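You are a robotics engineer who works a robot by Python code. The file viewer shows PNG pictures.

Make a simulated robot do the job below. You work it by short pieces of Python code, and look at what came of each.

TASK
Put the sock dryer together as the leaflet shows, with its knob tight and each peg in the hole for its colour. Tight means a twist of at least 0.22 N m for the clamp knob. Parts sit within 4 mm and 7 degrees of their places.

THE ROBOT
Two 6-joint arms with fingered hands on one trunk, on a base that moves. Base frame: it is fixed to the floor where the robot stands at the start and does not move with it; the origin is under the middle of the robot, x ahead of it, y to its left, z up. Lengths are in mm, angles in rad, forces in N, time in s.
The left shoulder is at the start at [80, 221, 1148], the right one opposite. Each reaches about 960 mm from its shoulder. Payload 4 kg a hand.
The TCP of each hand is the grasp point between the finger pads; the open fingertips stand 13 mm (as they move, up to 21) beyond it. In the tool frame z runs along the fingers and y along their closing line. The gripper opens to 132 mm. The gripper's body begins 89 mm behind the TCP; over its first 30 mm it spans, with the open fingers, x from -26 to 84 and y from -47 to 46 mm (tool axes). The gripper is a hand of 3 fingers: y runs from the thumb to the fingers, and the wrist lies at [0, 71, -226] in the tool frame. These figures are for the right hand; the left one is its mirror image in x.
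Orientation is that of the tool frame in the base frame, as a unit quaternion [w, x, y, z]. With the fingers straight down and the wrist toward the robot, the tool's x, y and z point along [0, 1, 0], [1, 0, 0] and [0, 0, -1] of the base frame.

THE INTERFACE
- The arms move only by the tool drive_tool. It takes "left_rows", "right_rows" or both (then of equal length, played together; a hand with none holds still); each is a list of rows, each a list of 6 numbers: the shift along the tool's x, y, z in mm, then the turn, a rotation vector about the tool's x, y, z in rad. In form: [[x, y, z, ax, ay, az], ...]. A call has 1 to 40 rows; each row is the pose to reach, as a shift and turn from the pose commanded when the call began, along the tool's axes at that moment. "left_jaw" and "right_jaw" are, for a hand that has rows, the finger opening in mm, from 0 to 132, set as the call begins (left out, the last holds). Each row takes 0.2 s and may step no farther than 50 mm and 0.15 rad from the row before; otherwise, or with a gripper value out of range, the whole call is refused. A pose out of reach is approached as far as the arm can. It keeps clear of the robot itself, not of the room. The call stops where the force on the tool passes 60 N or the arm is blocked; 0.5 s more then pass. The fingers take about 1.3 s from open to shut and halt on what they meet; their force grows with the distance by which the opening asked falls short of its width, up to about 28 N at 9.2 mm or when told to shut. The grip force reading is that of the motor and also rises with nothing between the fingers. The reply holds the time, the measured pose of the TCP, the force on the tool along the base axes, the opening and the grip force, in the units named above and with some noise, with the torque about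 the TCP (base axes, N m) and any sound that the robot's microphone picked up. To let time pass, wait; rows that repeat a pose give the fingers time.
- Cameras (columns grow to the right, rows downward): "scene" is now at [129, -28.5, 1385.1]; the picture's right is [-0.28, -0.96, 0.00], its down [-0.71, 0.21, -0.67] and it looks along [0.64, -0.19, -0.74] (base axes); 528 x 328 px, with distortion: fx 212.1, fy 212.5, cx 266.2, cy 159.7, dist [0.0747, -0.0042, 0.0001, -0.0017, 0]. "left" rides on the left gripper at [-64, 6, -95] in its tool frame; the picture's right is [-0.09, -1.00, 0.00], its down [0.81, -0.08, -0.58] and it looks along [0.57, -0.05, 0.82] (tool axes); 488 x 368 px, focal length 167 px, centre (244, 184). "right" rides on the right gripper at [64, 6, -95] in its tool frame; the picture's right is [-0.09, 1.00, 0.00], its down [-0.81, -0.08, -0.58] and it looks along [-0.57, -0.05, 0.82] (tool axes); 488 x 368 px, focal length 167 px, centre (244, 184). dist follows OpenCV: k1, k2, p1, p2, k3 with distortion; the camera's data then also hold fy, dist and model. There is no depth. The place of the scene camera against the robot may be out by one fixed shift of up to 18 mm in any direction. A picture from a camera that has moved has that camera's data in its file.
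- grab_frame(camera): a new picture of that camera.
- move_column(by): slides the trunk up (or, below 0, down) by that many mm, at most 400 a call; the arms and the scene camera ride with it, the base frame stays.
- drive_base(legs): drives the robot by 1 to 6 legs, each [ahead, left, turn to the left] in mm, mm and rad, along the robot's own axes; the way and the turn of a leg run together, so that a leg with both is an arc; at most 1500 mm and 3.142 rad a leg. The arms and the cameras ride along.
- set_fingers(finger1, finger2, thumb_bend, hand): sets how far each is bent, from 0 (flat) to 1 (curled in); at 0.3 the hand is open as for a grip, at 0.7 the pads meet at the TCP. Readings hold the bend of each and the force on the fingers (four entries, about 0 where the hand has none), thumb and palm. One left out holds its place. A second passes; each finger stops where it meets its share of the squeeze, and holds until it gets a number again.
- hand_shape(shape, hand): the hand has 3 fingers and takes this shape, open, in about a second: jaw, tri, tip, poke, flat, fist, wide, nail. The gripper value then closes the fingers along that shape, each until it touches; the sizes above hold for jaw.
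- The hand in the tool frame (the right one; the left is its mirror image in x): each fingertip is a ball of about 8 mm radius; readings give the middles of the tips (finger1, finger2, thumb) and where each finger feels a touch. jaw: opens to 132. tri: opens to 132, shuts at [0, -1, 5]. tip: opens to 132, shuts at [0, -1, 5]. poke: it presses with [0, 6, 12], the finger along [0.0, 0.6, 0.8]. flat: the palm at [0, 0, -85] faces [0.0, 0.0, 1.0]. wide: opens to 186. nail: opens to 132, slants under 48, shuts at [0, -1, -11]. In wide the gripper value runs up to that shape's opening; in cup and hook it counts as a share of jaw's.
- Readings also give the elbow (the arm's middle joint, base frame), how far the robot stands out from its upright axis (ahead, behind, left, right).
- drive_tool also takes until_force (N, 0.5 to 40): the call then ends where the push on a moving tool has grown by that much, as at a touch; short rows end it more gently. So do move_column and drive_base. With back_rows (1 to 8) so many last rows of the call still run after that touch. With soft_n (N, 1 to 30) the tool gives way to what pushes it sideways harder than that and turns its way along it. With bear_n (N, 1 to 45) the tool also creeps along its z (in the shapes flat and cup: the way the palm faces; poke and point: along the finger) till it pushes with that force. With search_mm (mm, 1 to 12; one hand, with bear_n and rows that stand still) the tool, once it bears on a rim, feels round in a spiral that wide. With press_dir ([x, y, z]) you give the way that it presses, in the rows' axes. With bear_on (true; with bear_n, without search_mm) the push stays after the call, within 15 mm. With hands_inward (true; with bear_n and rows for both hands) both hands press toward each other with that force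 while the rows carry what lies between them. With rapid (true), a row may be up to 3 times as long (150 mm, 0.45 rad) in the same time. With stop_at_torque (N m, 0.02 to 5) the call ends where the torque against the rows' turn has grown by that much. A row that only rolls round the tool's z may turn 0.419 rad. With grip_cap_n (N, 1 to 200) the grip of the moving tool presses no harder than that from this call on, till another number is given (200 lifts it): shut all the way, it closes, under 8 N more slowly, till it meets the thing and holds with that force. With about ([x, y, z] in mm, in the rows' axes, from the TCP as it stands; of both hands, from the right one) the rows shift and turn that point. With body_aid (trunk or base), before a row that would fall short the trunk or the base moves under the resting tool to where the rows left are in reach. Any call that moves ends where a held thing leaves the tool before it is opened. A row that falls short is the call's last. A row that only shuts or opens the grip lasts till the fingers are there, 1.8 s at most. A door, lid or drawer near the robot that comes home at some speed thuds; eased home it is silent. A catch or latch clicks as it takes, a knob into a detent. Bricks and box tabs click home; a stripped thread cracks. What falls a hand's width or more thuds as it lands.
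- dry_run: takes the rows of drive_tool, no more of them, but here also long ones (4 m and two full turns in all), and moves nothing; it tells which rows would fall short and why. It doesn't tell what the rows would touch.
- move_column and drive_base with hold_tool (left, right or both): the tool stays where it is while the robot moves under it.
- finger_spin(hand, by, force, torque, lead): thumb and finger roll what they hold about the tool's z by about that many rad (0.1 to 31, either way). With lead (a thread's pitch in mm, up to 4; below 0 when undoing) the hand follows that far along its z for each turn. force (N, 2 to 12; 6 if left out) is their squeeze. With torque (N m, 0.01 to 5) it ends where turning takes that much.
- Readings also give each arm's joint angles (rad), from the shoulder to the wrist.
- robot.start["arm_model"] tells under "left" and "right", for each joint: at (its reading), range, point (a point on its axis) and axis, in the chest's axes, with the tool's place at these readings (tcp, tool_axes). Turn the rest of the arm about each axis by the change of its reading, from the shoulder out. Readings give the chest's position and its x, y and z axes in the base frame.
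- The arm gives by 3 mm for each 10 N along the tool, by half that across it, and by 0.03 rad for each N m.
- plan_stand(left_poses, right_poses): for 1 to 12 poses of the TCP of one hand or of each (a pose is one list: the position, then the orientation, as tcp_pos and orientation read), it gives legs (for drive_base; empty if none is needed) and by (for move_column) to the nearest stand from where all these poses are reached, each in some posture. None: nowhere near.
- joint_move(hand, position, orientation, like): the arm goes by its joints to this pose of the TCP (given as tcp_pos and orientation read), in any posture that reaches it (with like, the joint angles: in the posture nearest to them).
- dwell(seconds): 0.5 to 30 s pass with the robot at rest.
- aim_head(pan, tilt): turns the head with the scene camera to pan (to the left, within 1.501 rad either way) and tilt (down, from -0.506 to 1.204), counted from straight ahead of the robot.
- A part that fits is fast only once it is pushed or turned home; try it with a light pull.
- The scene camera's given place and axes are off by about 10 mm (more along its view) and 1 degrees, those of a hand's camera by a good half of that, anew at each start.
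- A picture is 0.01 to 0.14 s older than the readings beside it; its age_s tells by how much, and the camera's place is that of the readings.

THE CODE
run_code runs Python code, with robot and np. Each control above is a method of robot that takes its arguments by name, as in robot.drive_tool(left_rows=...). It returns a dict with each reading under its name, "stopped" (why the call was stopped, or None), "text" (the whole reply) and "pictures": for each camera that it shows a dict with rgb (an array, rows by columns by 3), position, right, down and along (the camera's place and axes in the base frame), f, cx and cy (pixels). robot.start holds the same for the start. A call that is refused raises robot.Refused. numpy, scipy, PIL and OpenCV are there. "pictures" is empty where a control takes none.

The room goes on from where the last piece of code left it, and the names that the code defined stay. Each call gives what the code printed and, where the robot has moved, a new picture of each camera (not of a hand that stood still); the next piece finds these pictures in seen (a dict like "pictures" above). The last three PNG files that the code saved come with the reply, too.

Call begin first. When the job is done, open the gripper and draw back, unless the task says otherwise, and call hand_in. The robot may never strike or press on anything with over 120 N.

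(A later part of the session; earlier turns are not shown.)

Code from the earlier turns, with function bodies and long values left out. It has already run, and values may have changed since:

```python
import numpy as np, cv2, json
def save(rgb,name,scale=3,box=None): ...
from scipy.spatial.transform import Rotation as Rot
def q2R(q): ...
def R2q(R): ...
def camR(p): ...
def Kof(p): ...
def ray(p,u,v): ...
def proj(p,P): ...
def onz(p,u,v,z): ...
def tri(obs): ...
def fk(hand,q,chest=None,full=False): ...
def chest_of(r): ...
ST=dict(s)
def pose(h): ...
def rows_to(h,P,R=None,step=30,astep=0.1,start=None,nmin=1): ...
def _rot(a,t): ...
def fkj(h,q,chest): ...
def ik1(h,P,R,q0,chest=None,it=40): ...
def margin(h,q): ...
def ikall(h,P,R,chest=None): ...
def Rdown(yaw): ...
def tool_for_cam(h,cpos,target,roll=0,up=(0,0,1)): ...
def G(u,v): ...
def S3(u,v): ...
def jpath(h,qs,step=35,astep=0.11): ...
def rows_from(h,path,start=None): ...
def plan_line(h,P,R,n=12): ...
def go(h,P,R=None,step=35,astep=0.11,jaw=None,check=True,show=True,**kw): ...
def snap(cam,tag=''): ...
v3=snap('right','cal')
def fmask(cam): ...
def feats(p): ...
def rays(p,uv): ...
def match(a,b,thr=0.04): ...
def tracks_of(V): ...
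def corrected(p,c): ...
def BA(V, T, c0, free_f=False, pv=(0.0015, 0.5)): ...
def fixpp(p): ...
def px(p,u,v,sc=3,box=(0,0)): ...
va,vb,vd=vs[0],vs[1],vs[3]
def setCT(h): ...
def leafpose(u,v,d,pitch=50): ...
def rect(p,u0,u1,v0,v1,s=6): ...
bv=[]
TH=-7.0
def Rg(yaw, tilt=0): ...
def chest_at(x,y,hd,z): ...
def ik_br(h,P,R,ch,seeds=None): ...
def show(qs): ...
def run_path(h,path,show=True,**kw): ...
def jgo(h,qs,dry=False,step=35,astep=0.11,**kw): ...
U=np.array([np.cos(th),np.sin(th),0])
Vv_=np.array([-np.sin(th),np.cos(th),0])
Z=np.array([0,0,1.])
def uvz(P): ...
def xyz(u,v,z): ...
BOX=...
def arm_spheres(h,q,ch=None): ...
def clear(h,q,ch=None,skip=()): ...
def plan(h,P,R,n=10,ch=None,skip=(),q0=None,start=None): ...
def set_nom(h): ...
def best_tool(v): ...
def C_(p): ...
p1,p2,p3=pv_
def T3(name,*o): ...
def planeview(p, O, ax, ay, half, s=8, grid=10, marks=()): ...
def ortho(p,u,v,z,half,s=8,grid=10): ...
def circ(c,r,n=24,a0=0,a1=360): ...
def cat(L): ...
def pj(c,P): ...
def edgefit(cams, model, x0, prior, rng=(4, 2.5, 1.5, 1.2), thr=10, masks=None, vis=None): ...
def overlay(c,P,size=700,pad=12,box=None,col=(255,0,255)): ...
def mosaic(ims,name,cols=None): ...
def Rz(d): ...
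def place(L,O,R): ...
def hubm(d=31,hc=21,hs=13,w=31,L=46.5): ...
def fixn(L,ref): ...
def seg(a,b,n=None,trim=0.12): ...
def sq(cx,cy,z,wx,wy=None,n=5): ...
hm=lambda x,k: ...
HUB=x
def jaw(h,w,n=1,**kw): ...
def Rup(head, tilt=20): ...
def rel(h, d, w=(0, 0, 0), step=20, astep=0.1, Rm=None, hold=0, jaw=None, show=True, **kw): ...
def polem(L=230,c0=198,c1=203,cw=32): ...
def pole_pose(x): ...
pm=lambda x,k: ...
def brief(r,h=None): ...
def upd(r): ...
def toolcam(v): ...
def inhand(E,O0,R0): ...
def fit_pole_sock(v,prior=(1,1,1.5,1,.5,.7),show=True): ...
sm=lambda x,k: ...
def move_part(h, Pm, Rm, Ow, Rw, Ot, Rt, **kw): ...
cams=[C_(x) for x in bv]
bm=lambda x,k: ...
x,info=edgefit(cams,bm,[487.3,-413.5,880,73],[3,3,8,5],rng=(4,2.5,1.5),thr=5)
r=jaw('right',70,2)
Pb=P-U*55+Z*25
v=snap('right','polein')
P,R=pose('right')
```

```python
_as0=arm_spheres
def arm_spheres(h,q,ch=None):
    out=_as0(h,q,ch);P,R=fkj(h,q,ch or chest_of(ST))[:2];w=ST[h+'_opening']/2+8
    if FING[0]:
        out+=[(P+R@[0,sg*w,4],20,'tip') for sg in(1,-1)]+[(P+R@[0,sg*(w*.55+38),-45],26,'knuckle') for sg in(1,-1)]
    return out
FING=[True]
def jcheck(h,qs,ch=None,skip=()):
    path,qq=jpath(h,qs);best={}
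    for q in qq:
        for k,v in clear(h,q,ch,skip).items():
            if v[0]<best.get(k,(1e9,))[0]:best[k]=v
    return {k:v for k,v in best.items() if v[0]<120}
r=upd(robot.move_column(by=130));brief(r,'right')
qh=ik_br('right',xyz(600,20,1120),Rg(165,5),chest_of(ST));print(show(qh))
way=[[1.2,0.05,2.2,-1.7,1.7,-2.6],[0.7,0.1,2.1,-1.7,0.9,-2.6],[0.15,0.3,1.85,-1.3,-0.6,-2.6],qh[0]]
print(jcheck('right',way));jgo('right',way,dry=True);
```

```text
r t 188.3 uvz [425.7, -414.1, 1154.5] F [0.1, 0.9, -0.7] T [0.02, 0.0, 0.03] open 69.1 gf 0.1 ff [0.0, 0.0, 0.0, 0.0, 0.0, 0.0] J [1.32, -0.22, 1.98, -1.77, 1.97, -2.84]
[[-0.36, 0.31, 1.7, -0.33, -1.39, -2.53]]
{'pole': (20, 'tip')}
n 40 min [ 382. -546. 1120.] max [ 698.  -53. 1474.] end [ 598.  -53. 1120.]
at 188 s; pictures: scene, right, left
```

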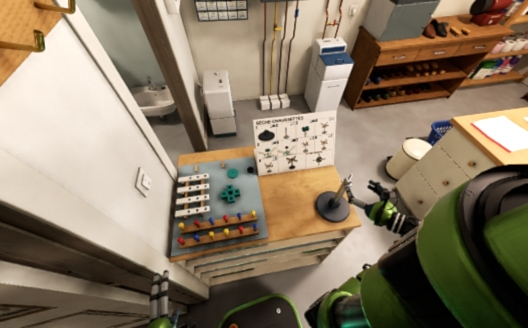

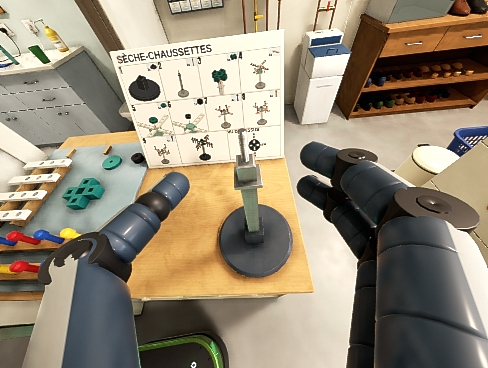

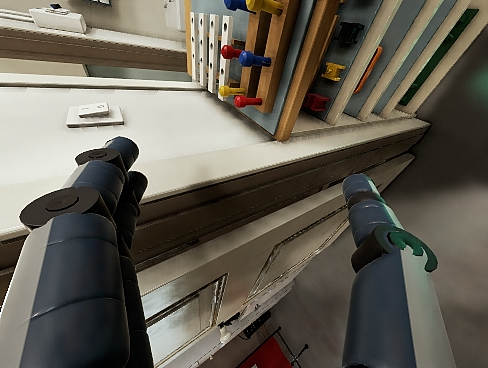

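```python
vPT=snap('right','poletop')
way=[[1.3,0.0,2.15,-1.75,1.9,-2.7]]+way
print(jcheck('right',way));jgo('right',way)
r=upd(robot.move_column(by=-130,hold_tool='right'));brief(r,'right')
Rhub=Rg(173+HUB[3],0)
print(plan('right',xyz(630.2,60.7,980),Rhub),plan('right',xyz(630.2,60.7,888),Rhub))
```

```text
{'pole': (24, 'tip')}
n 41 min [ 377. -546. 1120.] max [ 698.  -53. 1475.] end [ 598.  -53. 1120.]
r t 198.7 uvz [599.3, 19.0, 1120.6] F [-0.3, 0.7, -0.2] T [0.02, -0.01, -0.02] open 69.2 gf 0.1 ff [0.1, 0.1, 0.0, 0.1, 0.1, 0.0] J [-0.36, 0.3, 1.72, -0.33, -1.4, -2.54]
r t 201.3 uvz [601.0, 18.7, 1120.4] F [-0.8, -0.2, -0.5] T [-0.01, -0.01, 0.02] open 69.2 gf 0.0 ff [0.0, 0.0, 0.0, 0.1, 0.0, 0.0] J [-0.35, 0.47, 1.88, -0.32, -1.71, -2.65]
(True, 0.34, [-0.41, 0.44, 0.0, 1.49, -0.33, -1.3, -2.65], {'pegs': (26, 'tip')}) (True, 0.36, [-0.41, 0.41, 0.0, 1.26, -0.36, -1.07, -2.56], {'table': (2, 'tip'), 'pegs': (-5, 'knuckle')})
at 201 s; pictures: scene, right, left
```

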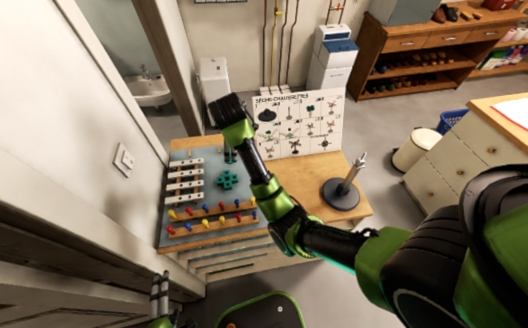

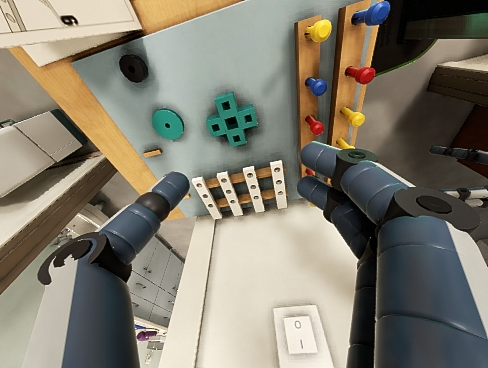

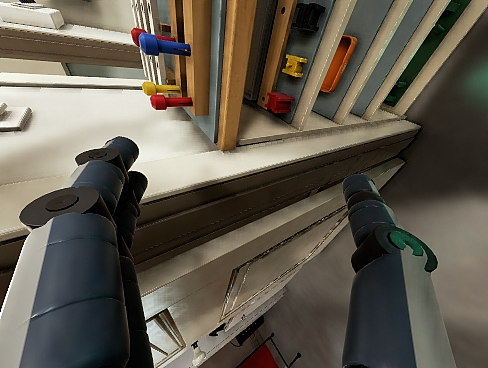

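```python
vH=snap('right','parts')
T3('B2 top',(p1,1195,256),(va,1058,739),(v3,817,940),(vH,319.5*3,85.5*3))
T3('B2 hole',(p1,1073,272),(va,1021,716),(v3,824,906))
T3('B4 top',(p2,1185,251),(va,824,919),(vb,929,998),(v3,613,1030))
T3('B4 hole',(p2,1090,194),(va,831,867),(vb,924,909))
T3('Y near3 top',(p1,1360,446),(va,1060,975),(vH,358*3,119*3))
T3('Bnear5 top',(p2,1272,433),(p3,1520,530)) 
T3('Y6 top',(p2,1012,564),(va,618,1085),(p1,1070,850))
mosaic([ortho(x,480,110,940,(200,70),4) for x in(vH,p1,v3)],'a.png',1)
```

```text
B2 top [491.   27.1 938.8] [2.1, 1.6, 1.3, 2.7]
B2 hole [491.6  28.3 890.2] [0.4, 0.5, 0.6]
B4 top [492.4 146.5 939.8] [1.4, 0.9, 0.2, 1.4]
B4 hole [494.8 145.7 896.9] [0.4, 0.8, 0.6]
Y near3 top [433.   86.3 941.4] [1.1, 1.3, 1.4]
Bnear5 top [437.8 201.6 943.5] [0.1, 0.1]
Y6 top [493.6 265.4 941.1] [1.4, 0.9, 1.4]
at 202 s; pictures: scene, a.png
```

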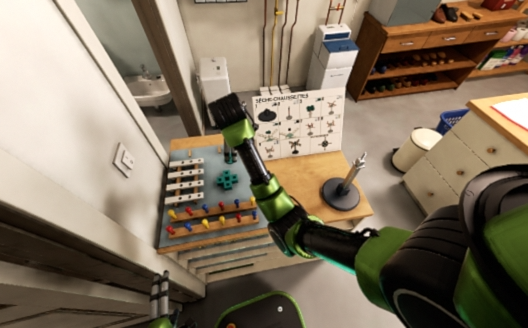

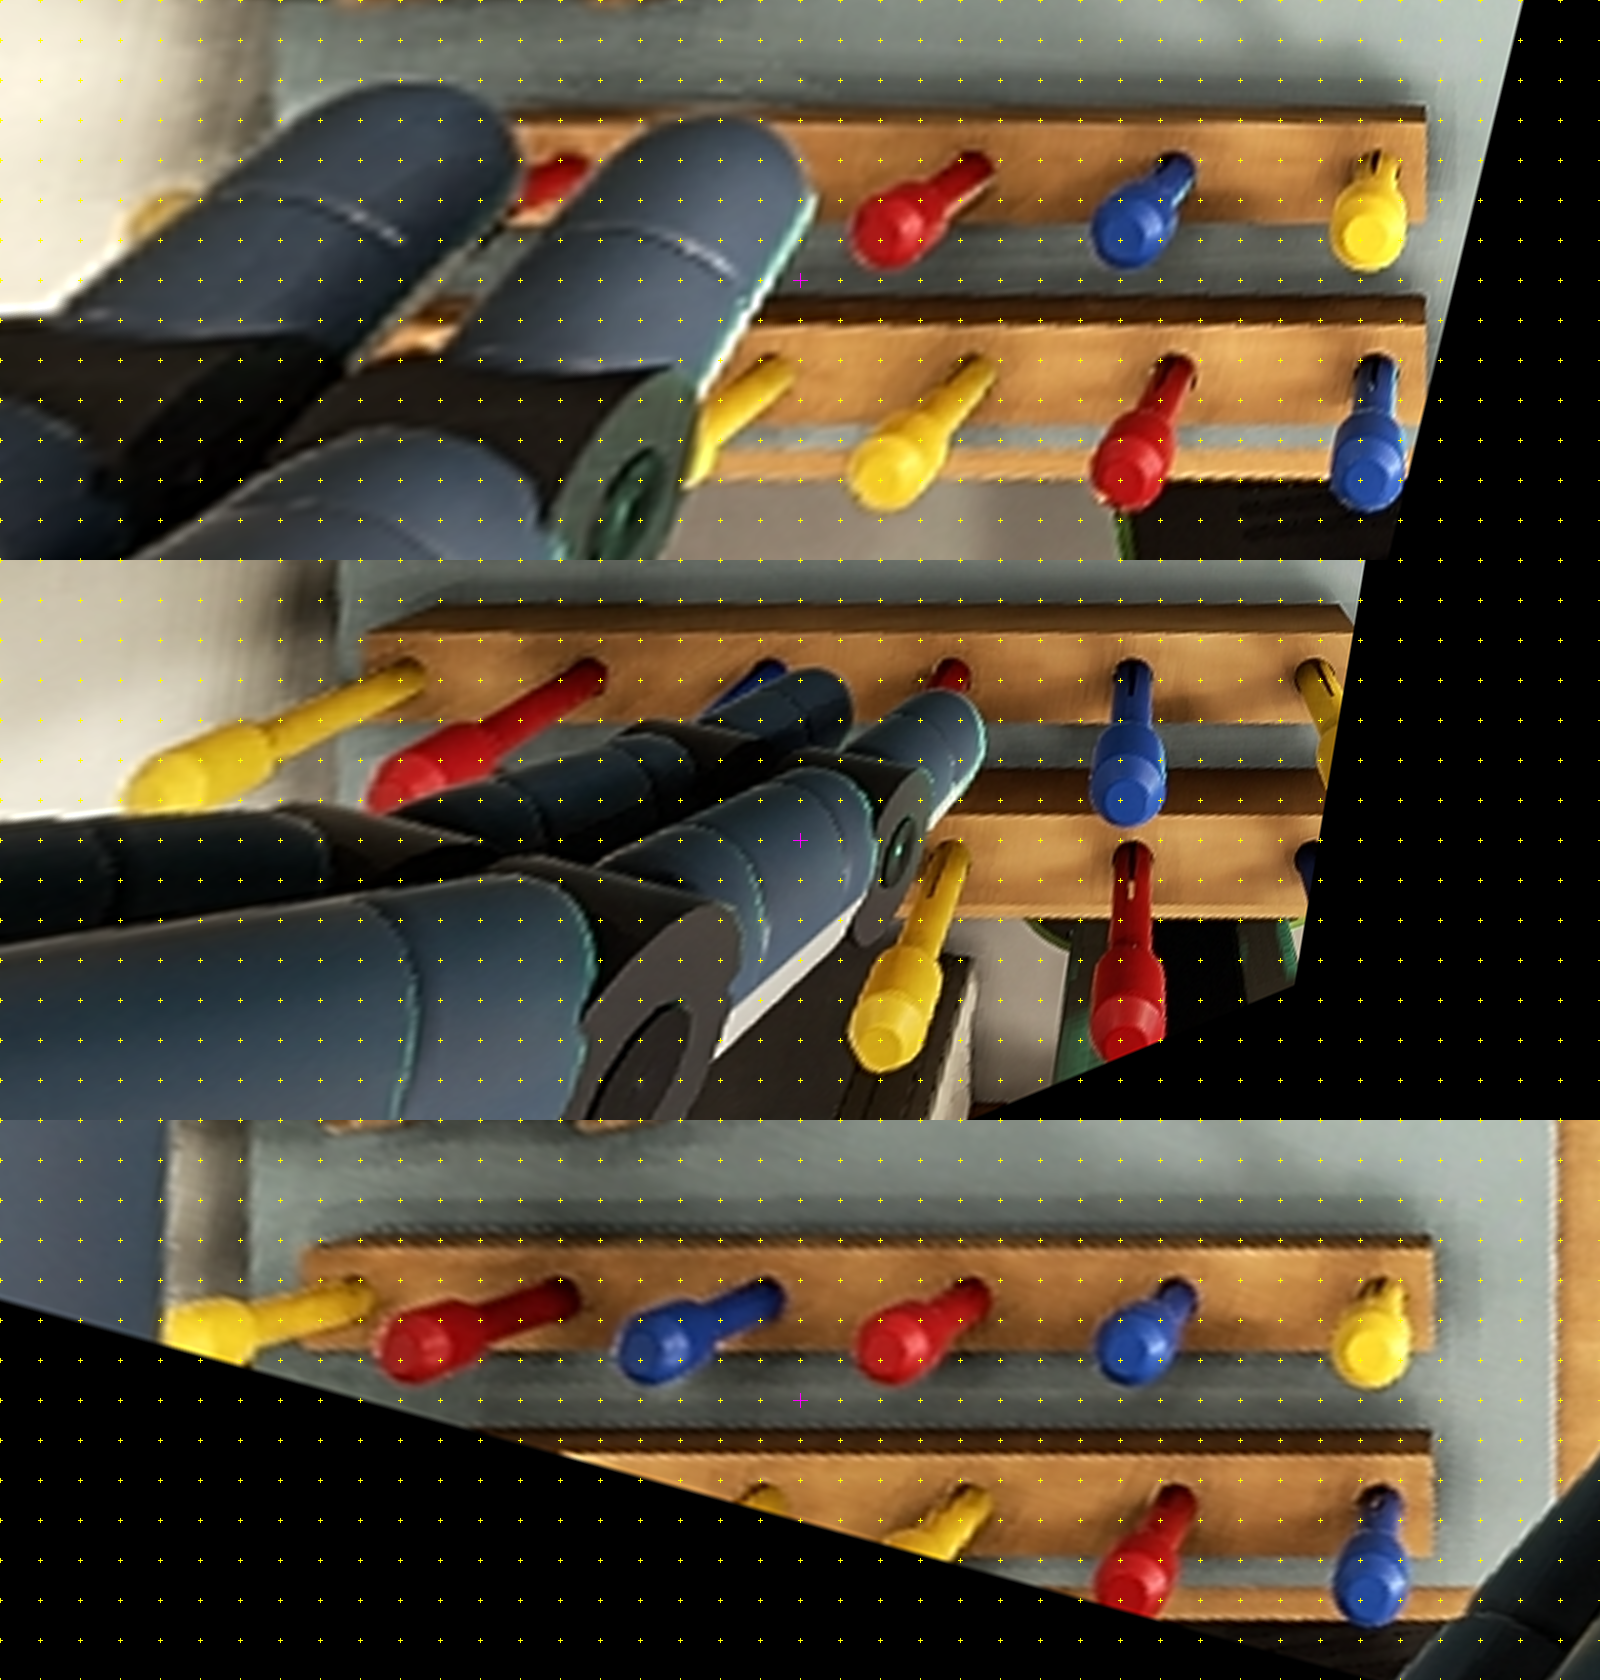

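```python
BOX['pegs']=([420,-42,860],[503,278,944])
HD=HUB[4:].copy()
def fit_world(v,E,x0,prior=(3,3,1,2),**kw):
    m=lambda x,k: place(E,xyz(*x[:3]),Rz(TH+x[3]));c=C_(v)
    x,info=edgefit([c],m,x0,prior,**kw);print(x,info);return x,overlay(c,m(x,0)[0],600)
print(plan('right',xyz(630.2,60.7,960),Rhub))
go('right',xyz(630.2,60.7,960),Rhub,jaw=112);jaw('right',112)
v=snap('right','hub');x,im=fit_world(v,hubm(*HD),HUB[:4]);mosaic([im],'a.png')
Pm,Rm=best_tool(v);print(uvz(Pm))
```

```text
(True, 0.35, [-0.41, 0.42, 0.0, 1.45, -0.33, -1.25, -2.63], {'table': (74, 'tip'), 'pegs': (64, 'knuckle')})
r t 203.4 uvz [628.1, 60.8, 958.8] F [-0.1, -0.5, 0.0] T [0.0, 0.03, 0.0] open 112.5 gf 0.1 ff [0.0, 0.0, 0.0, 0.1, 0.0, 0.1] J [-0.42, 0.42, 1.46, -0.34, -1.26, -2.63]
[629.59  60.12 894.51   1.49] {'n': 196, 'tot': 196, 'rms': 0.18, 'sd': [0.06, 0.11, 0.25, 0.11]}
[628.44  60.65 959.85]
at 204 s; pictures: scene, right, a.png
```

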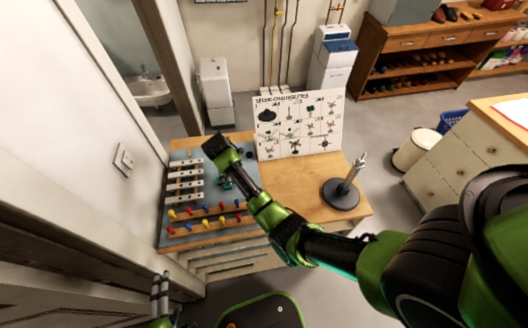

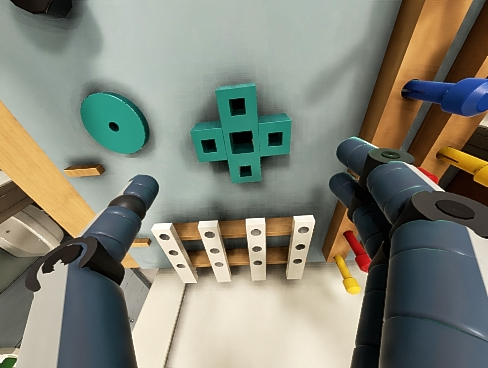

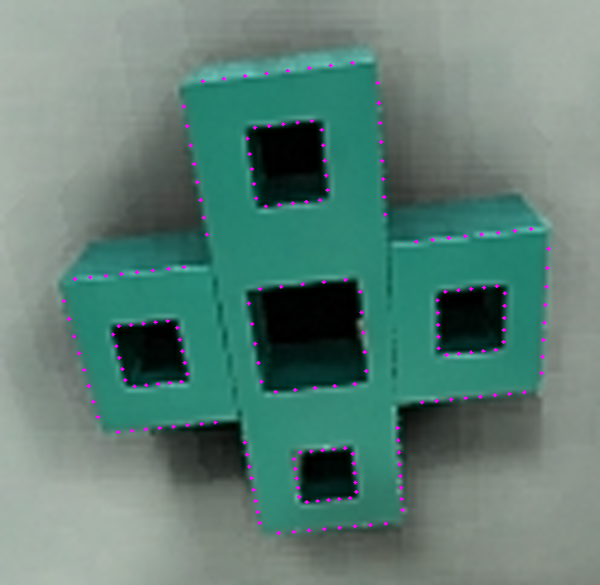

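```python
tgt=xyz(x[0],x[1],886.8)
r=rel('right',(tgt-Pm)*[1,1,0]+Z*-45,Rot.from_matrix(Rg(173+x[3])@Rm.T).as_rotvec(),Rm=Rm)
r=rel('right',Z*((tgt-Pm)[2]+45),step=6,until_force=4)
if not r['stopped']:
    r=jaw('right',0,3);brief(r,'right');print(ST.get('right_touch'))
    r=rel('right',Z*15,step=5);r=rel('right',Z*60,step=20)
    v=snap('right','hubhold');save(v['rgb'],'a.png',2)
```

```text
r t 205.3 uvz [631.4, 60.6, 914.2] F [0.5, 0.1, -0.6] T [0.01, -0.01, 0.05] open 112.5 gf 0.1 ff [0.0, 0.0, 0.0, 0.0, 0.0, 0.0] J [-0.41, 0.4, 1.34, -0.35, -1.14, -2.59]
r t 206.8 uvz [630.7, 60.2, 887.5] F [-0.6, 1.1, 0.2] T [-0.02, 0.03, -0.01] open 112.5 gf 0.0 ff [0.1, 0.1, 0.0, 0.0, 0.0, 0.1] J [-0.41, 0.4, 1.27, -0.37, -1.07, -2.56]
r t 208.9 uvz [630.8, 60.2, 887.2] F [-0.2, -0.4, 0.1] T [-0.01, -0.01, 0.01] open 81.7 gf 27.4 ff [15.2, 15.1, 0.0, 0.0, 30.4, 0.0] J [-0.41, 0.4, 1.27, -0.37, -1.06, -2.56]
[[11.9, 46.2, 5.0], [-11.0, 45.9, 5.3], [0.2, -43.9, 3.2]]
r t 210.0 uvz [630.5, 60.3, 902.9] F [-0.2, 0.9, -0.7] T [0.02, -0.02, -0.01] open 81.8 gf 28.5 ff [15.1, 15.1, 0.0, 0.1, 30.2, 0.0] J [-0.41, 0.4, 1.31, -0.36, -1.11, -2.57]
r t 211.1 uvz [629.7, 59.4, 961.6] F [0.4, 0.3, -2.0] T [-0.01, -0.02, 0.0] open 81.7 gf 27.8 ff [15.1, 15.2, 0.0, 0.1, 30.1, 0.0] J [-0.41, 0.42, 1.46, -0.34, -1.26, -2.63]
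at 212 s; pictures: scene, right, a.png
```

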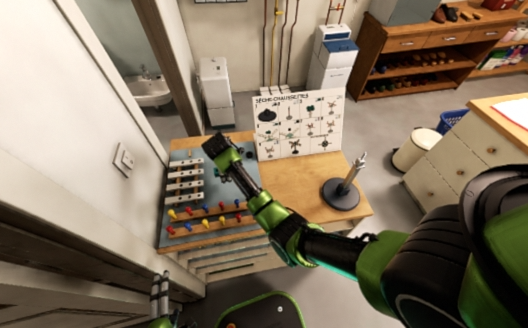

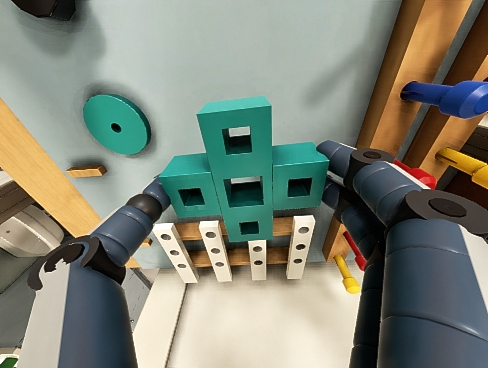

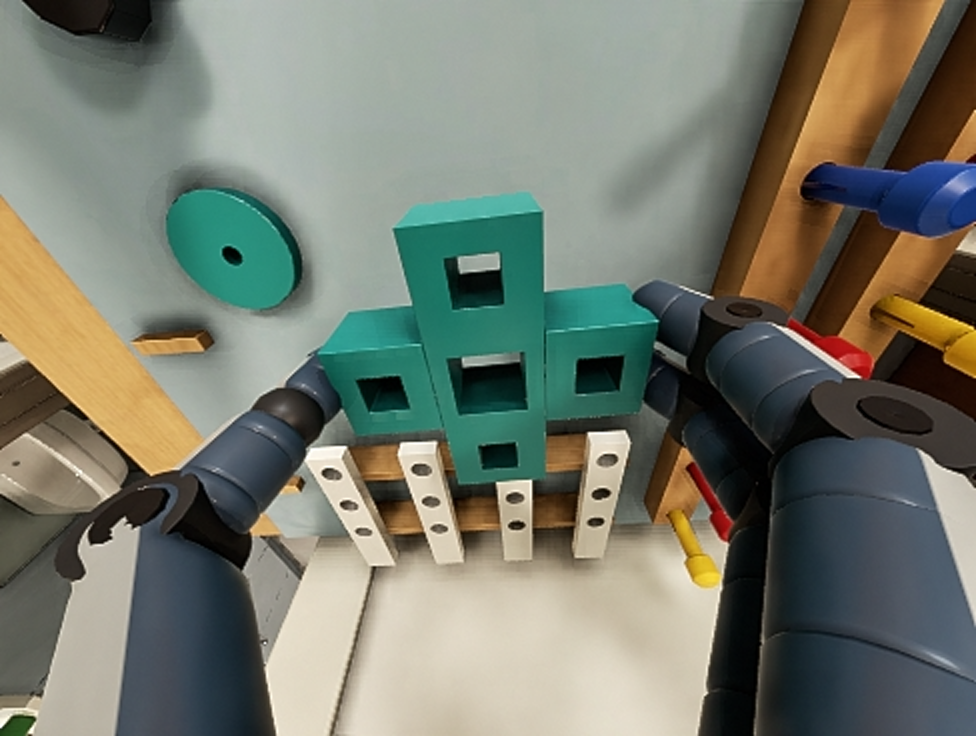

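```python
def fit_hand(v,E,O0,R0,prior=(3,3,3,3,3,3),size=700,**kw):
    m=inhand(E,O0,R0);c=toolcam(v);x,info=edgefit([c],m,np.zeros(6),prior,**kw)
    O1,R1=O0+x[:3],Rot.from_rotvec(np.radians(x[3:6])).as_matrix()@R0;print('inhand',O1,x[3:],info)
    return O1,R1,overlay(c,m(x,0)[0],size)
RFLIP=np.diag([1.,-1,-1])
Oh,Rh,im=fit_hand(v,hubm(*HD),np.array([0,0,-7.7]),RFLIP);print(Rh)
# hub thickness from the near lobe's lower edge
m=lambda x,k: place([seg((HD[4],-15,-x[0]),(HD[4],15,-x[0]),10)],Oh,Rh)
t,info=edgefit([toolcam(v)],m,[28],[10]);print(t,info)
mosaic([im,overlay(toolcam(v),m(t,0)[0],700,60)],'a.png')
ch=chest_at(2,0,0,1585)
for z in(1200,1105):
    qs=ik_br('right',xyz(487.3,-413.5,z),Rg(83),ch);print(show(qs))
```

```text
inhand [-0.45  1.05 -8.07] [ 0.35 -0.03 -0.04] {'n': 196, 'tot': 196, 'rms': 0.2, 'sd': [0.08, 0.04, 0.1, 0.15, 0.17, 0.08]}
[[ 1.   -0.    0.  ]
 [-0.   -1.    0.01]
 [ 0.   -0.01 -1.  ]]
[25.96] {'n': 10, 'tot': 10, 'rms': 0.19, 'sd': [0.73]}
[[0.46, 0.23, 2.06, -0.7, -1.92, -2.29]]
[[0.46, 0.11, 1.91, -0.66, -1.71, -2.11]]
at 212 s; pictures: a.png
```

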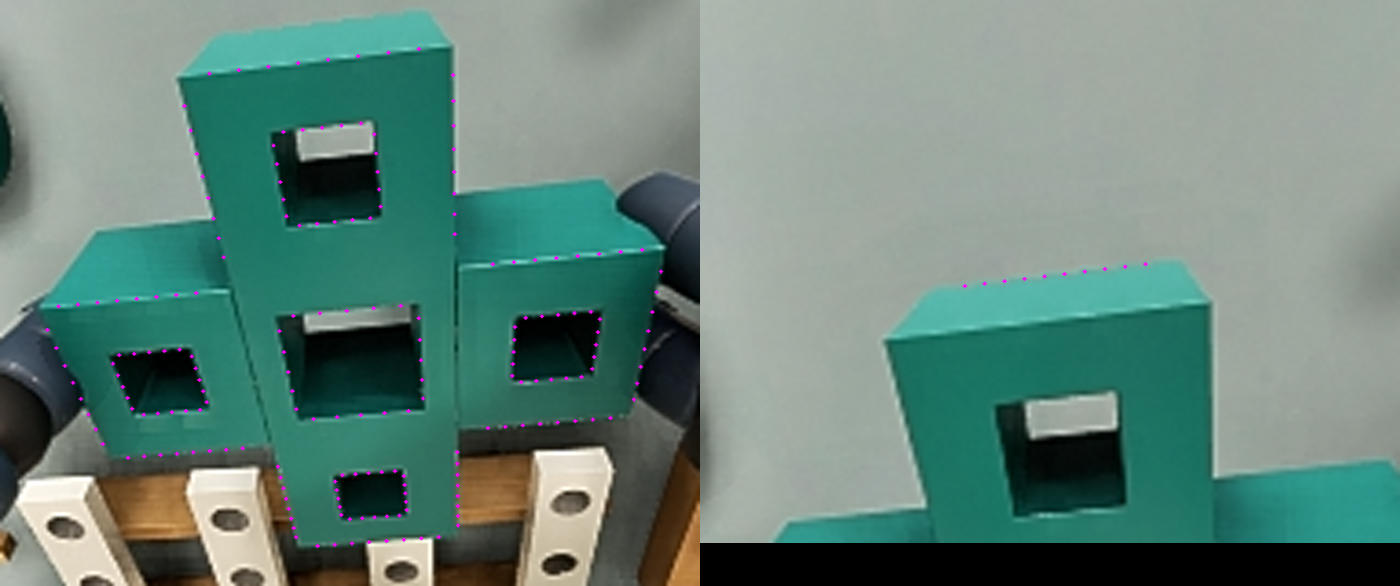

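```python
r=upd(robot.move_column(by=135));brief(r,'right');print(r['trunk travel left (down, up)'])
P1=xyz(590,-50,1205);P2=xyz(555,-413.5,1195)
print(plan('right',P1,Rg(150)))
go('right',P1,Rg(150))
print(plan('right',P2,Rg(83)))
go('right',P2,Rg(83),astep=0.08)
v=snap('right','poletop');save(v['rgb'],'a.png',3)
```

```text
r t 213.9 uvz [630.2, 59.4, 1096.6] F [-0.2, -0.7, -0.9] T [-0.01, 0.01, -0.05] open 81.7 gf 27.8 ff [15.1, 15.1, 0.0, 0.0, 30.1, 0.1] J [-0.41, 0.42, 1.47, -0.34, -1.27, -2.64]
[-834.0, 6.0]
(True, 0.29, [-0.29, 0.37, 0.0, 1.89, -0.49, -1.72, -2.53], {})
r t 215.4 uvz [589.2, -50.3, 1204.1] F [-0.1, 0.1, -0.6] T [0.02, 0.02, -0.01] open 81.7 gf 28.1 ff [14.9, 14.8, 0.0, 0.1, 29.8, 0.0] J [-0.3, 0.36, 1.9, -0.49, -1.72, -2.53]
(True, 0.12, [0.41, 0.37, 0.0, 1.84, -0.71, -1.89, -2.2], {'pole': (52, 'tip')})
r t 219.6 uvz [555.2, -413.4, 1193.7] F [0.0, -0.7, -1.0] T [-0.01, 0.02, 0.05] open 81.7 gf 28.3 ff [14.7, 14.7, 0.0, 0.0, 29.6, 0.1] J [0.41, 0.37, 1.85, -0.7, -1.89, -2.21]
at 220 s; pictures: scene, right, left, a.png
```

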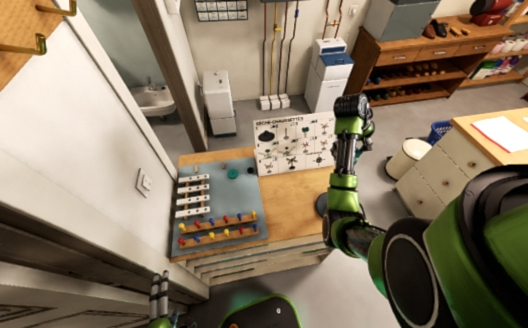

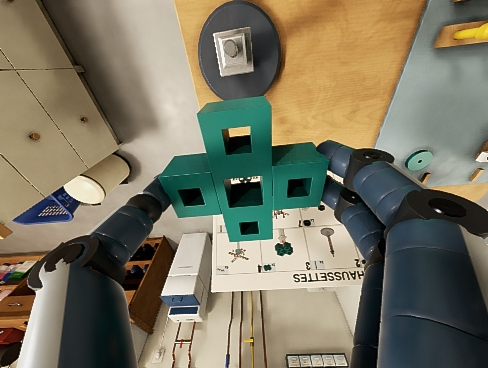

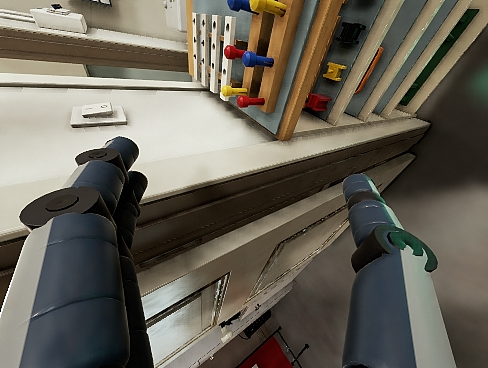

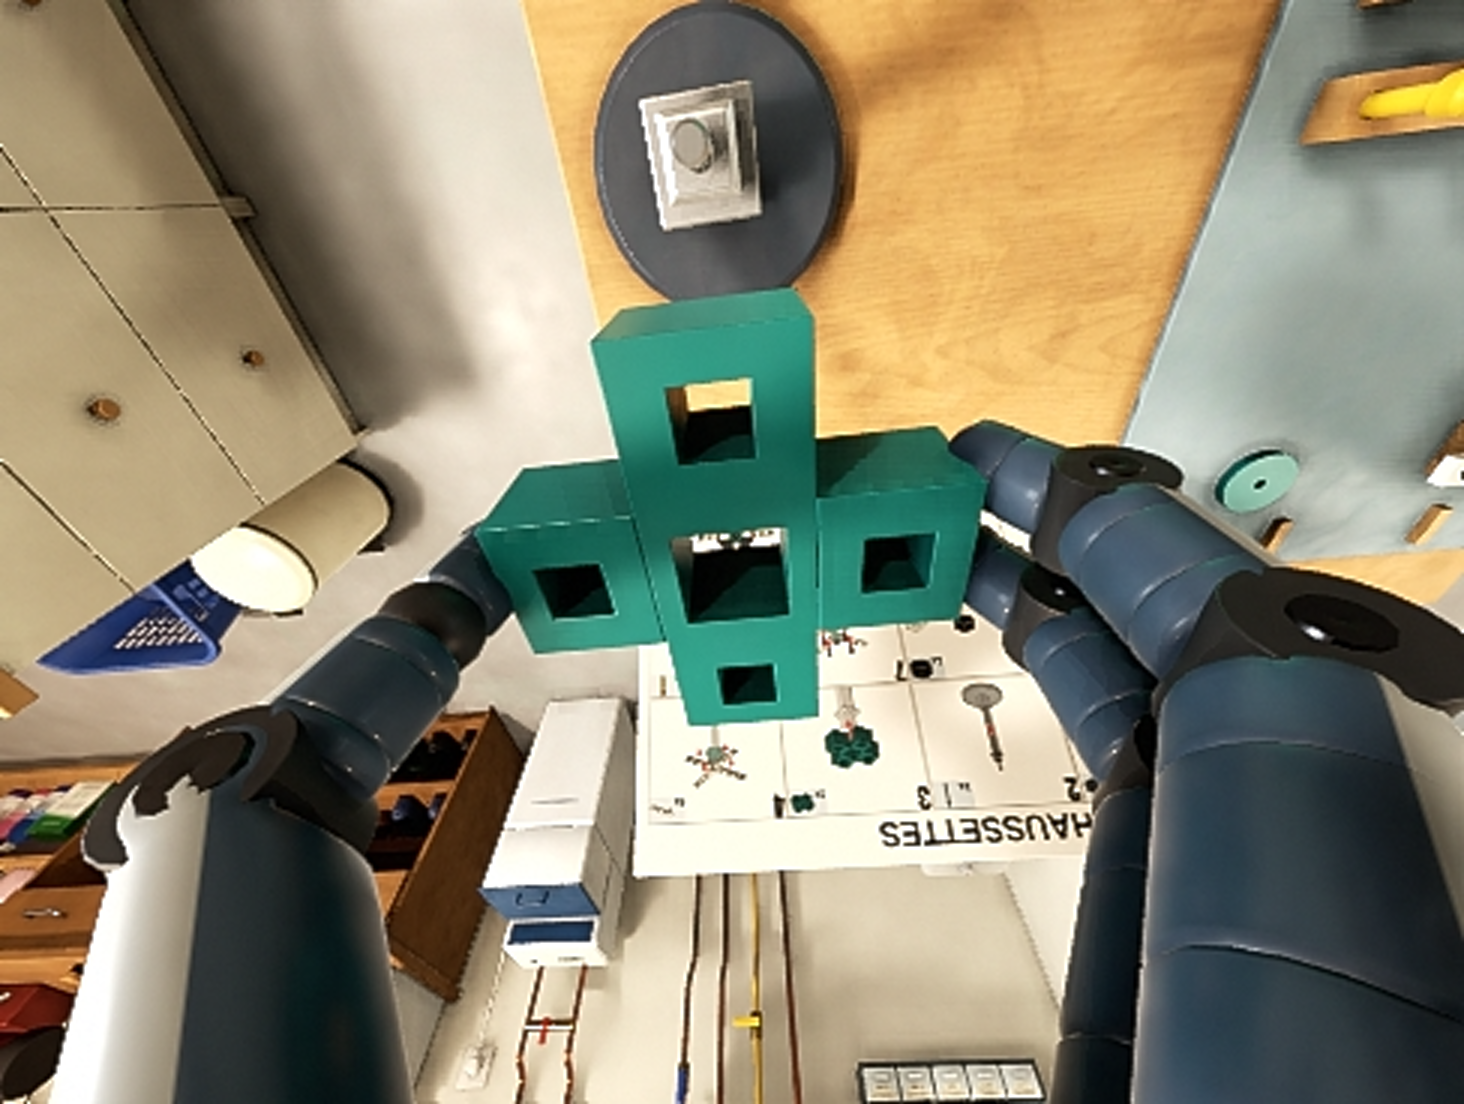

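```python
vT1=v
m=lambda x,k: place(sq(0,0,0,x[4],n=8),xyz(*x[:3]),Rz(TH+x[3]))
x,info=edgefit([C_(vT1)],m,[487.3,-413.5,1085,0,32],[5,5,.3,3,3]);print(x,info);COL=x
T3('studtop',(vT1,692,145),(vPT,240.5*3+1,131*3+1))
m2=lambda y,k: circ(xyz(*y[:3]),y[3],16)
y,info=edgefit([C_(vT1)],m2,[x[0],x[1],1148,4],[3,3,.3,1],rng=(2,1.2),thr=5);print(y,info)
Oh,Rh,im=fit_hand(v,hubm(*HD),Oh,Rh)
mosaic([overlay(C_(vT1),np.vstack([m(x,0)[0],m2(y,0)[0]]),700),overlay(C_(vPT),np.vstack([m(x,0)[0],m2(y,0)[0]]),700)],'a.png')
Pm,Rm=best_tool(v);print(uvz(Pm))
```

```text
[ 487.22 -413.54 1085.      1.45   31.96] {'n': 32, 'tot': 32, 'rms': 0.18, 'sd': [0.11, 0.15, 0.3, 0.62, 0.19]}
studtop [ 487.7 -413.2 1146.8] [0.1, 0.1]
[ 487.48 -413.48 1148.      3.95] {'n': 16, 'tot': 16, 'rms': 0.18, 'sd': [0.1, 0.13, 0.3, 0.08]}
inhand [-0.44  1.02 -7.99] [ 0.01 -0.11  0.05] {'n': 188, 'tot': 196, 'rms': 0.21, 'sd': [0.08, 0.05, 0.11, 0.16, 0.18, 0.09]}
[ 555.43 -413.04 1194.24]
at 220 s; pictures: a.png
```

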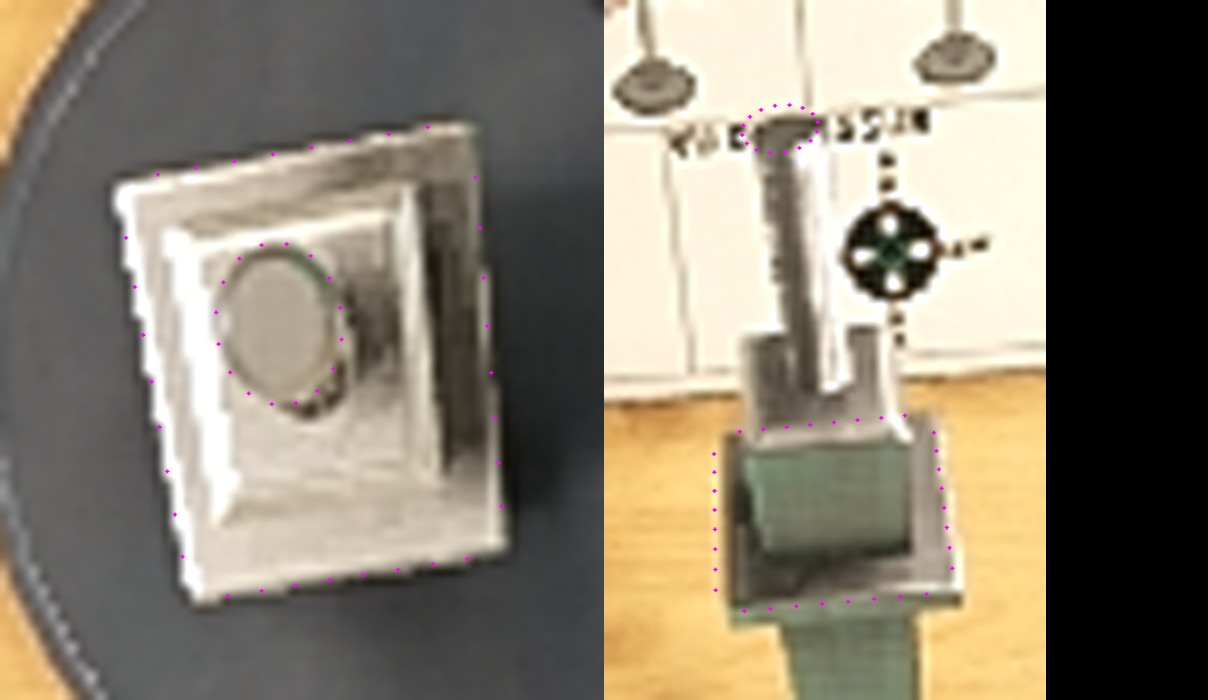

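```python
Ow,Rw=Pm+Rm@Oh,Rm@Rh
Rt=Rz(TH+1.0+180);print(np.degrees(Rot.from_matrix(Rt@Rw.T).as_rotvec()))
r=move_part('right',Pm,Rm,Ow,Rw,xyz(487.3,-413.5,1184),Rt,step=15)
r=rel('right',Z*-41,step=5,until_force=3)
v=snap('right','hubhold');Pm,Rm=best_tool(v);print(uvz(Pm+Rm@Oh))
y,info=edgefit([C_(v)],m2,[487.3,-413.5,1147,3.95],[3,3,.5,.1],rng=(3,2,1.2),thr=5);print(y,info)
mosaic([overlay(C_(v),m2(y,0)[0],900,50)],'a.png')
```

```text
[0.24 0.05 0.84]
r t 221.8 uvz [486.2, -414.8, 1175.3] F [-0.1, -0.5, -0.8] T [0.03, 0.01, -0.02] open 81.7 gf 27.8 ff [14.8, 14.8, 0.0, 0.1, 29.6, 0.0] J [0.46, 0.2, 2.05, -0.68, -1.88, -2.26]
r t 224.2 uvz [486.1, -413.3, 1134.8] F [0.3, 0.5, -0.6] T [-0.02, -0.03, -0.01] open 81.7 gf 28.2 ff [14.9, 14.9, 0.1, 0.0, 29.6, 0.1] J [0.46, 0.14, 1.98, -0.66, -1.79, -2.18]
[ 486.76 -413.14 1142.96]
[ 485.69 -413.8  1146.96    3.94] {'n': 15, 'tot': 16, 'rms': 0.23, 'sd': [0.44, 0.18, 0.49, 0.08]}
at 225 s; pictures: scene, right, a.png
```

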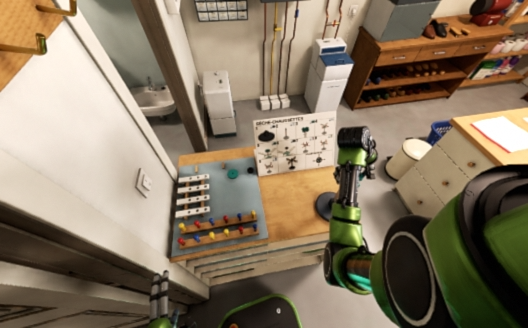

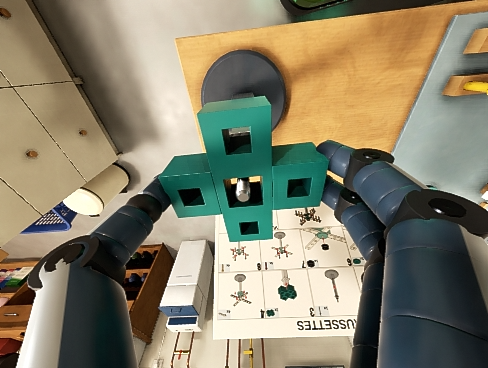

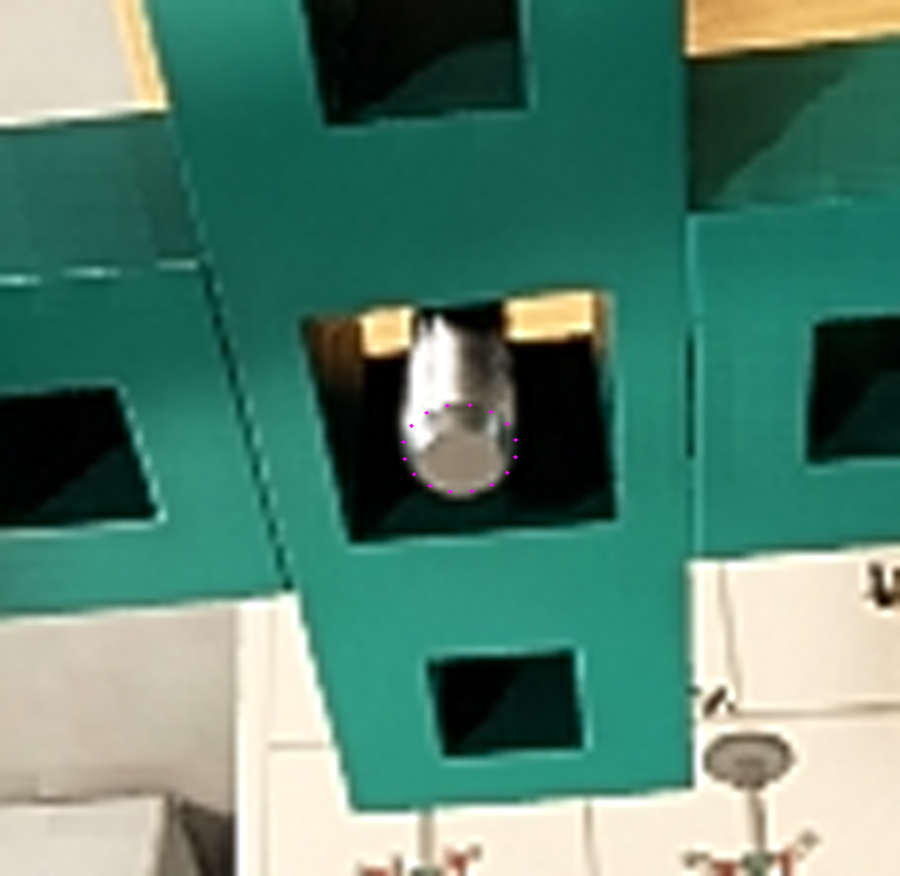

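```python
r=rel('right',Vv_*-0.5+Z*-2)
r=rel('right',Z*-36,step=2,until_force=6)
v=snap('right','hubhold');Pm,Rm=best_tool(v);print(uvz(Pm+Rm@Oh),ST['right_mean force'])
save(v['rgb'],'a.png',5,(150,90,340,260))
```

```text
r t 225.2 uvz [486.4, -414.4, 1134.0] F [0.0, -0.6, -1.5] T [0.0, 0.0, -0.01] open 81.7 gf 27.8 ff [14.7, 14.9, 0.1, 0.0, 29.6, 0.1] J [0.46, 0.14, 1.98, -0.66, -1.78, -2.18]
  >> ["stopped in row 18 (right hand): the force on the tool changed by as much as was asked; the commanded pose now lies on the row's line, as far along as the tool got"]
r t 229.3 uvz [487.3, -415.1, 1105.2] F [0.0, 0.7, 0.3] T [0.01, 0.0, 0.01] open 81.8 gf 27.3 ff [15.1, 15.0, 0.0, 0.0, 29.9, 0.0] J [0.46, 0.11, 1.92, -0.65, -1.72, -2.13]
STOPPED: stopped in row 18 (right hand): the force on the tool changed by as much as was asked; the commanded pose now lies on the row's line, as far along as the tool got
[ 487.39 -413.84 1113.06] [-0.21, -0.22, 0.01]
at 230 s; pictures: scene, right, a.png
```

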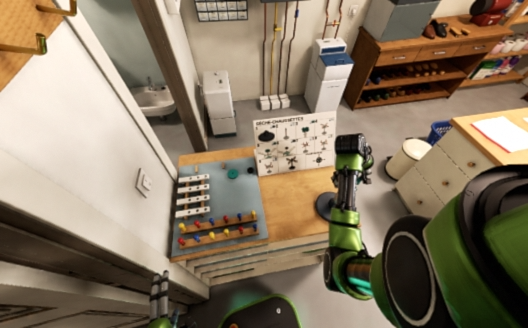

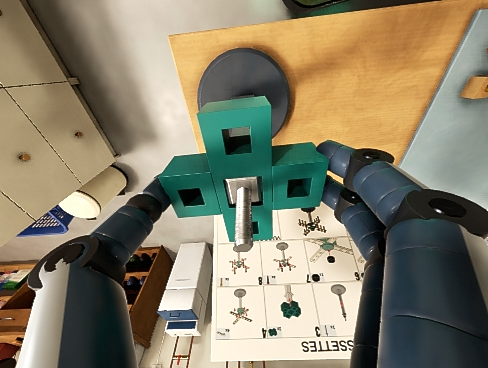

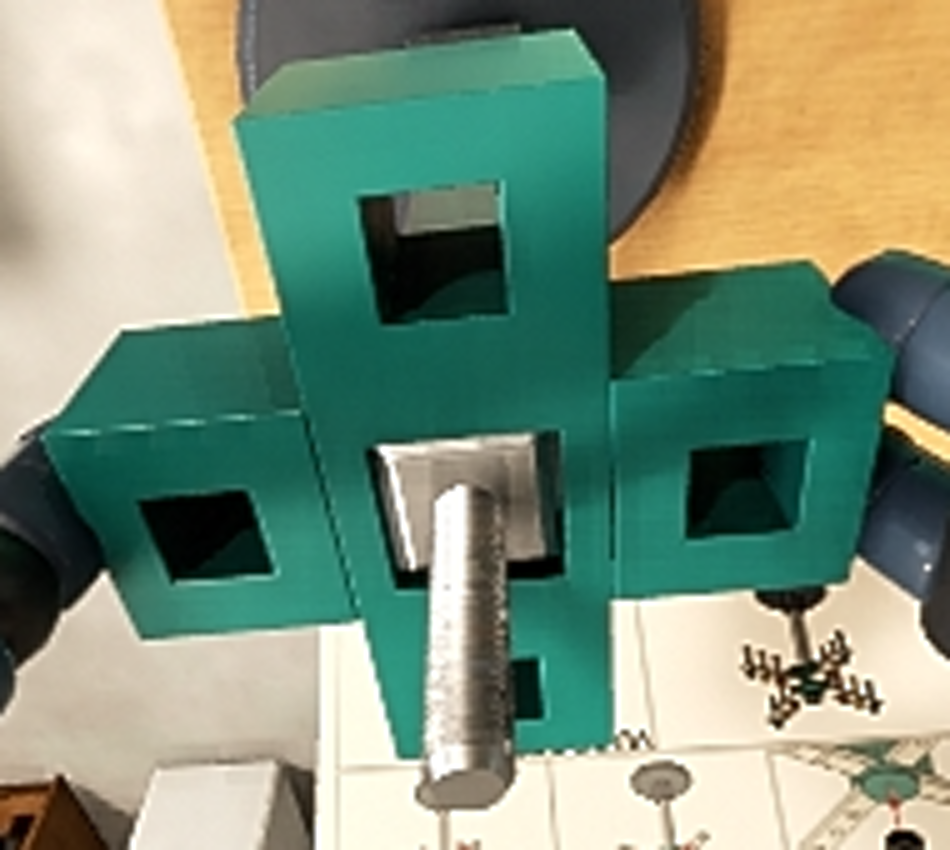

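```python
for i in range(3):
    r=rel('right',Z*-1.5,hold=2);print(ST.get('right_mean force'))
v=snap('right','hubhold');Pm,Rm=best_tool(v);O2,R2,im=fit_hand(v,hubm(*HD),Oh,Rh);print(uvz(Pm+Rm@O2),uvz((Rm@R2).T).round(3).tolist())
r=rel('right',Z*4,hold=1)
save(v['rgb'],'a.png',5,(150,90,340,260))
```

```text
r t 230.5 uvz [485.7, -415.3, 1103.6] F [-1.0, 0.3, 4.0] T [0.05, -0.01, 0.0] open 81.6 gf 28.4 ff [14.8, 14.8, 0.1, 0.0, 29.2, 0.0] J [0.46, 0.11, 1.92, -0.65, -1.71, -2.13]
[-0.13, 0.55, 3.12]
r t 231.2 uvz [486.2, -414.2, 1104.3] F [-0.7, 0.1, 8.1] T [0.06, -0.03, -0.02] open 81.5 gf 27.4 ff [14.8, 14.8, 0.0, 0.0, 29.8, 0.1] J [0.46, 0.11, 1.92, -0.65, -1.71, -2.13]
[-0.06, -0.35, 6.18]
r t 231.9 uvz [486.6, -414.5, 1104.2] F [0.4, -0.1, 10.3] T [0.03, 0.02, -0.03] open 81.7 gf 27.7 ff [14.9, 14.9, 0.0, 0.1, 30.0, 0.1] J [0.46, 0.11, 1.92, -0.65, -1.71, -2.13]
[-0.32, 0.14, 9.28]
inhand [-0.55  0.55 -8.43] [-0.49  0.52 -0.13] {'n': 187, 'tot': 196, 'rms': 0.21, 'sd': [0.08, 0.04, 0.11, 0.15, 0.21, 0.09]}
[ 487.71 -414.24 1112.86] [[-1.0, -0.015, 0.005], [0.014, -1.0, -0.004], [0.005, -0.004, 1.0]]
r t 233.0 uvz [486.4, -414.7, 1104.6] F [-0.8, 0.7, 2.6] T [0.03, -0.02, 0.02] open 81.6 gf 28.2 ff [15.0, 14.7, 0.0, 0.1, 29.4, 0.1] J [0.46, 0.11, 1.92, -0.65, -1.72, -2.13]
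at 233 s; pictures: scene, a.png
```

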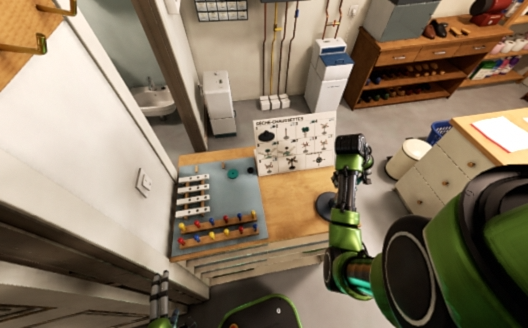

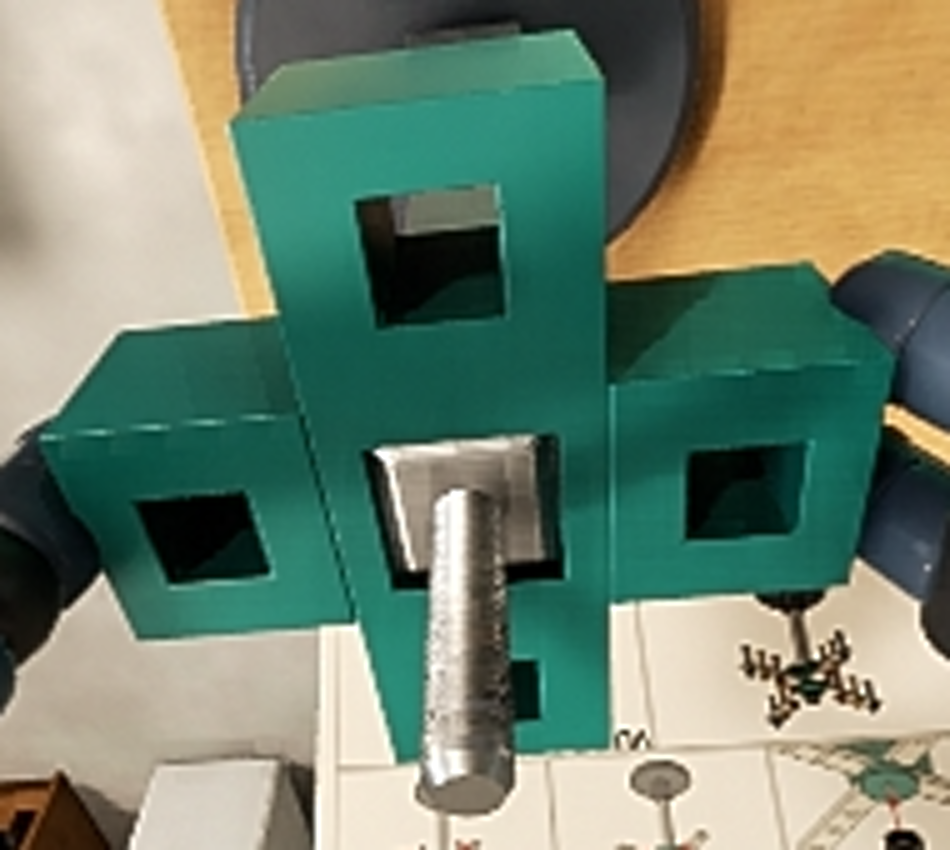

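```python
r=jaw('right',115,2);r=rel('right',Z*70,step=15)
v=snap('right','hubin');HB,im=fit_world(v,hubm(*HD),[487.5,-414,1113,0.8]);mosaic([im],'a.png')
BOX['pole']=([440,-461,1085],[535,-367,1113]);BOX['stud']=([482,-419,930],[493,-408,1148])
```

```text
r t 236.1 uvz [486.4, -413.2, 1173.6] F [0.5, 0.2, 0.8] T [-0.01, -0.01, -0.02] open 114.1 gf 0.0 ff [0.0, 0.0, 0.0, 0.1, 0.0, 0.0] J [0.46, 0.19, 2.04, -0.68, -1.87, -2.26]
[ 486.66 -413.36 1112.86    0.84] {'n': 191, 'tot': 196, 'rms': 0.19, 'sd': [0.1, 0.07, 0.25, 0.11]}
at 237 s; pictures: scene, right, a.png
```

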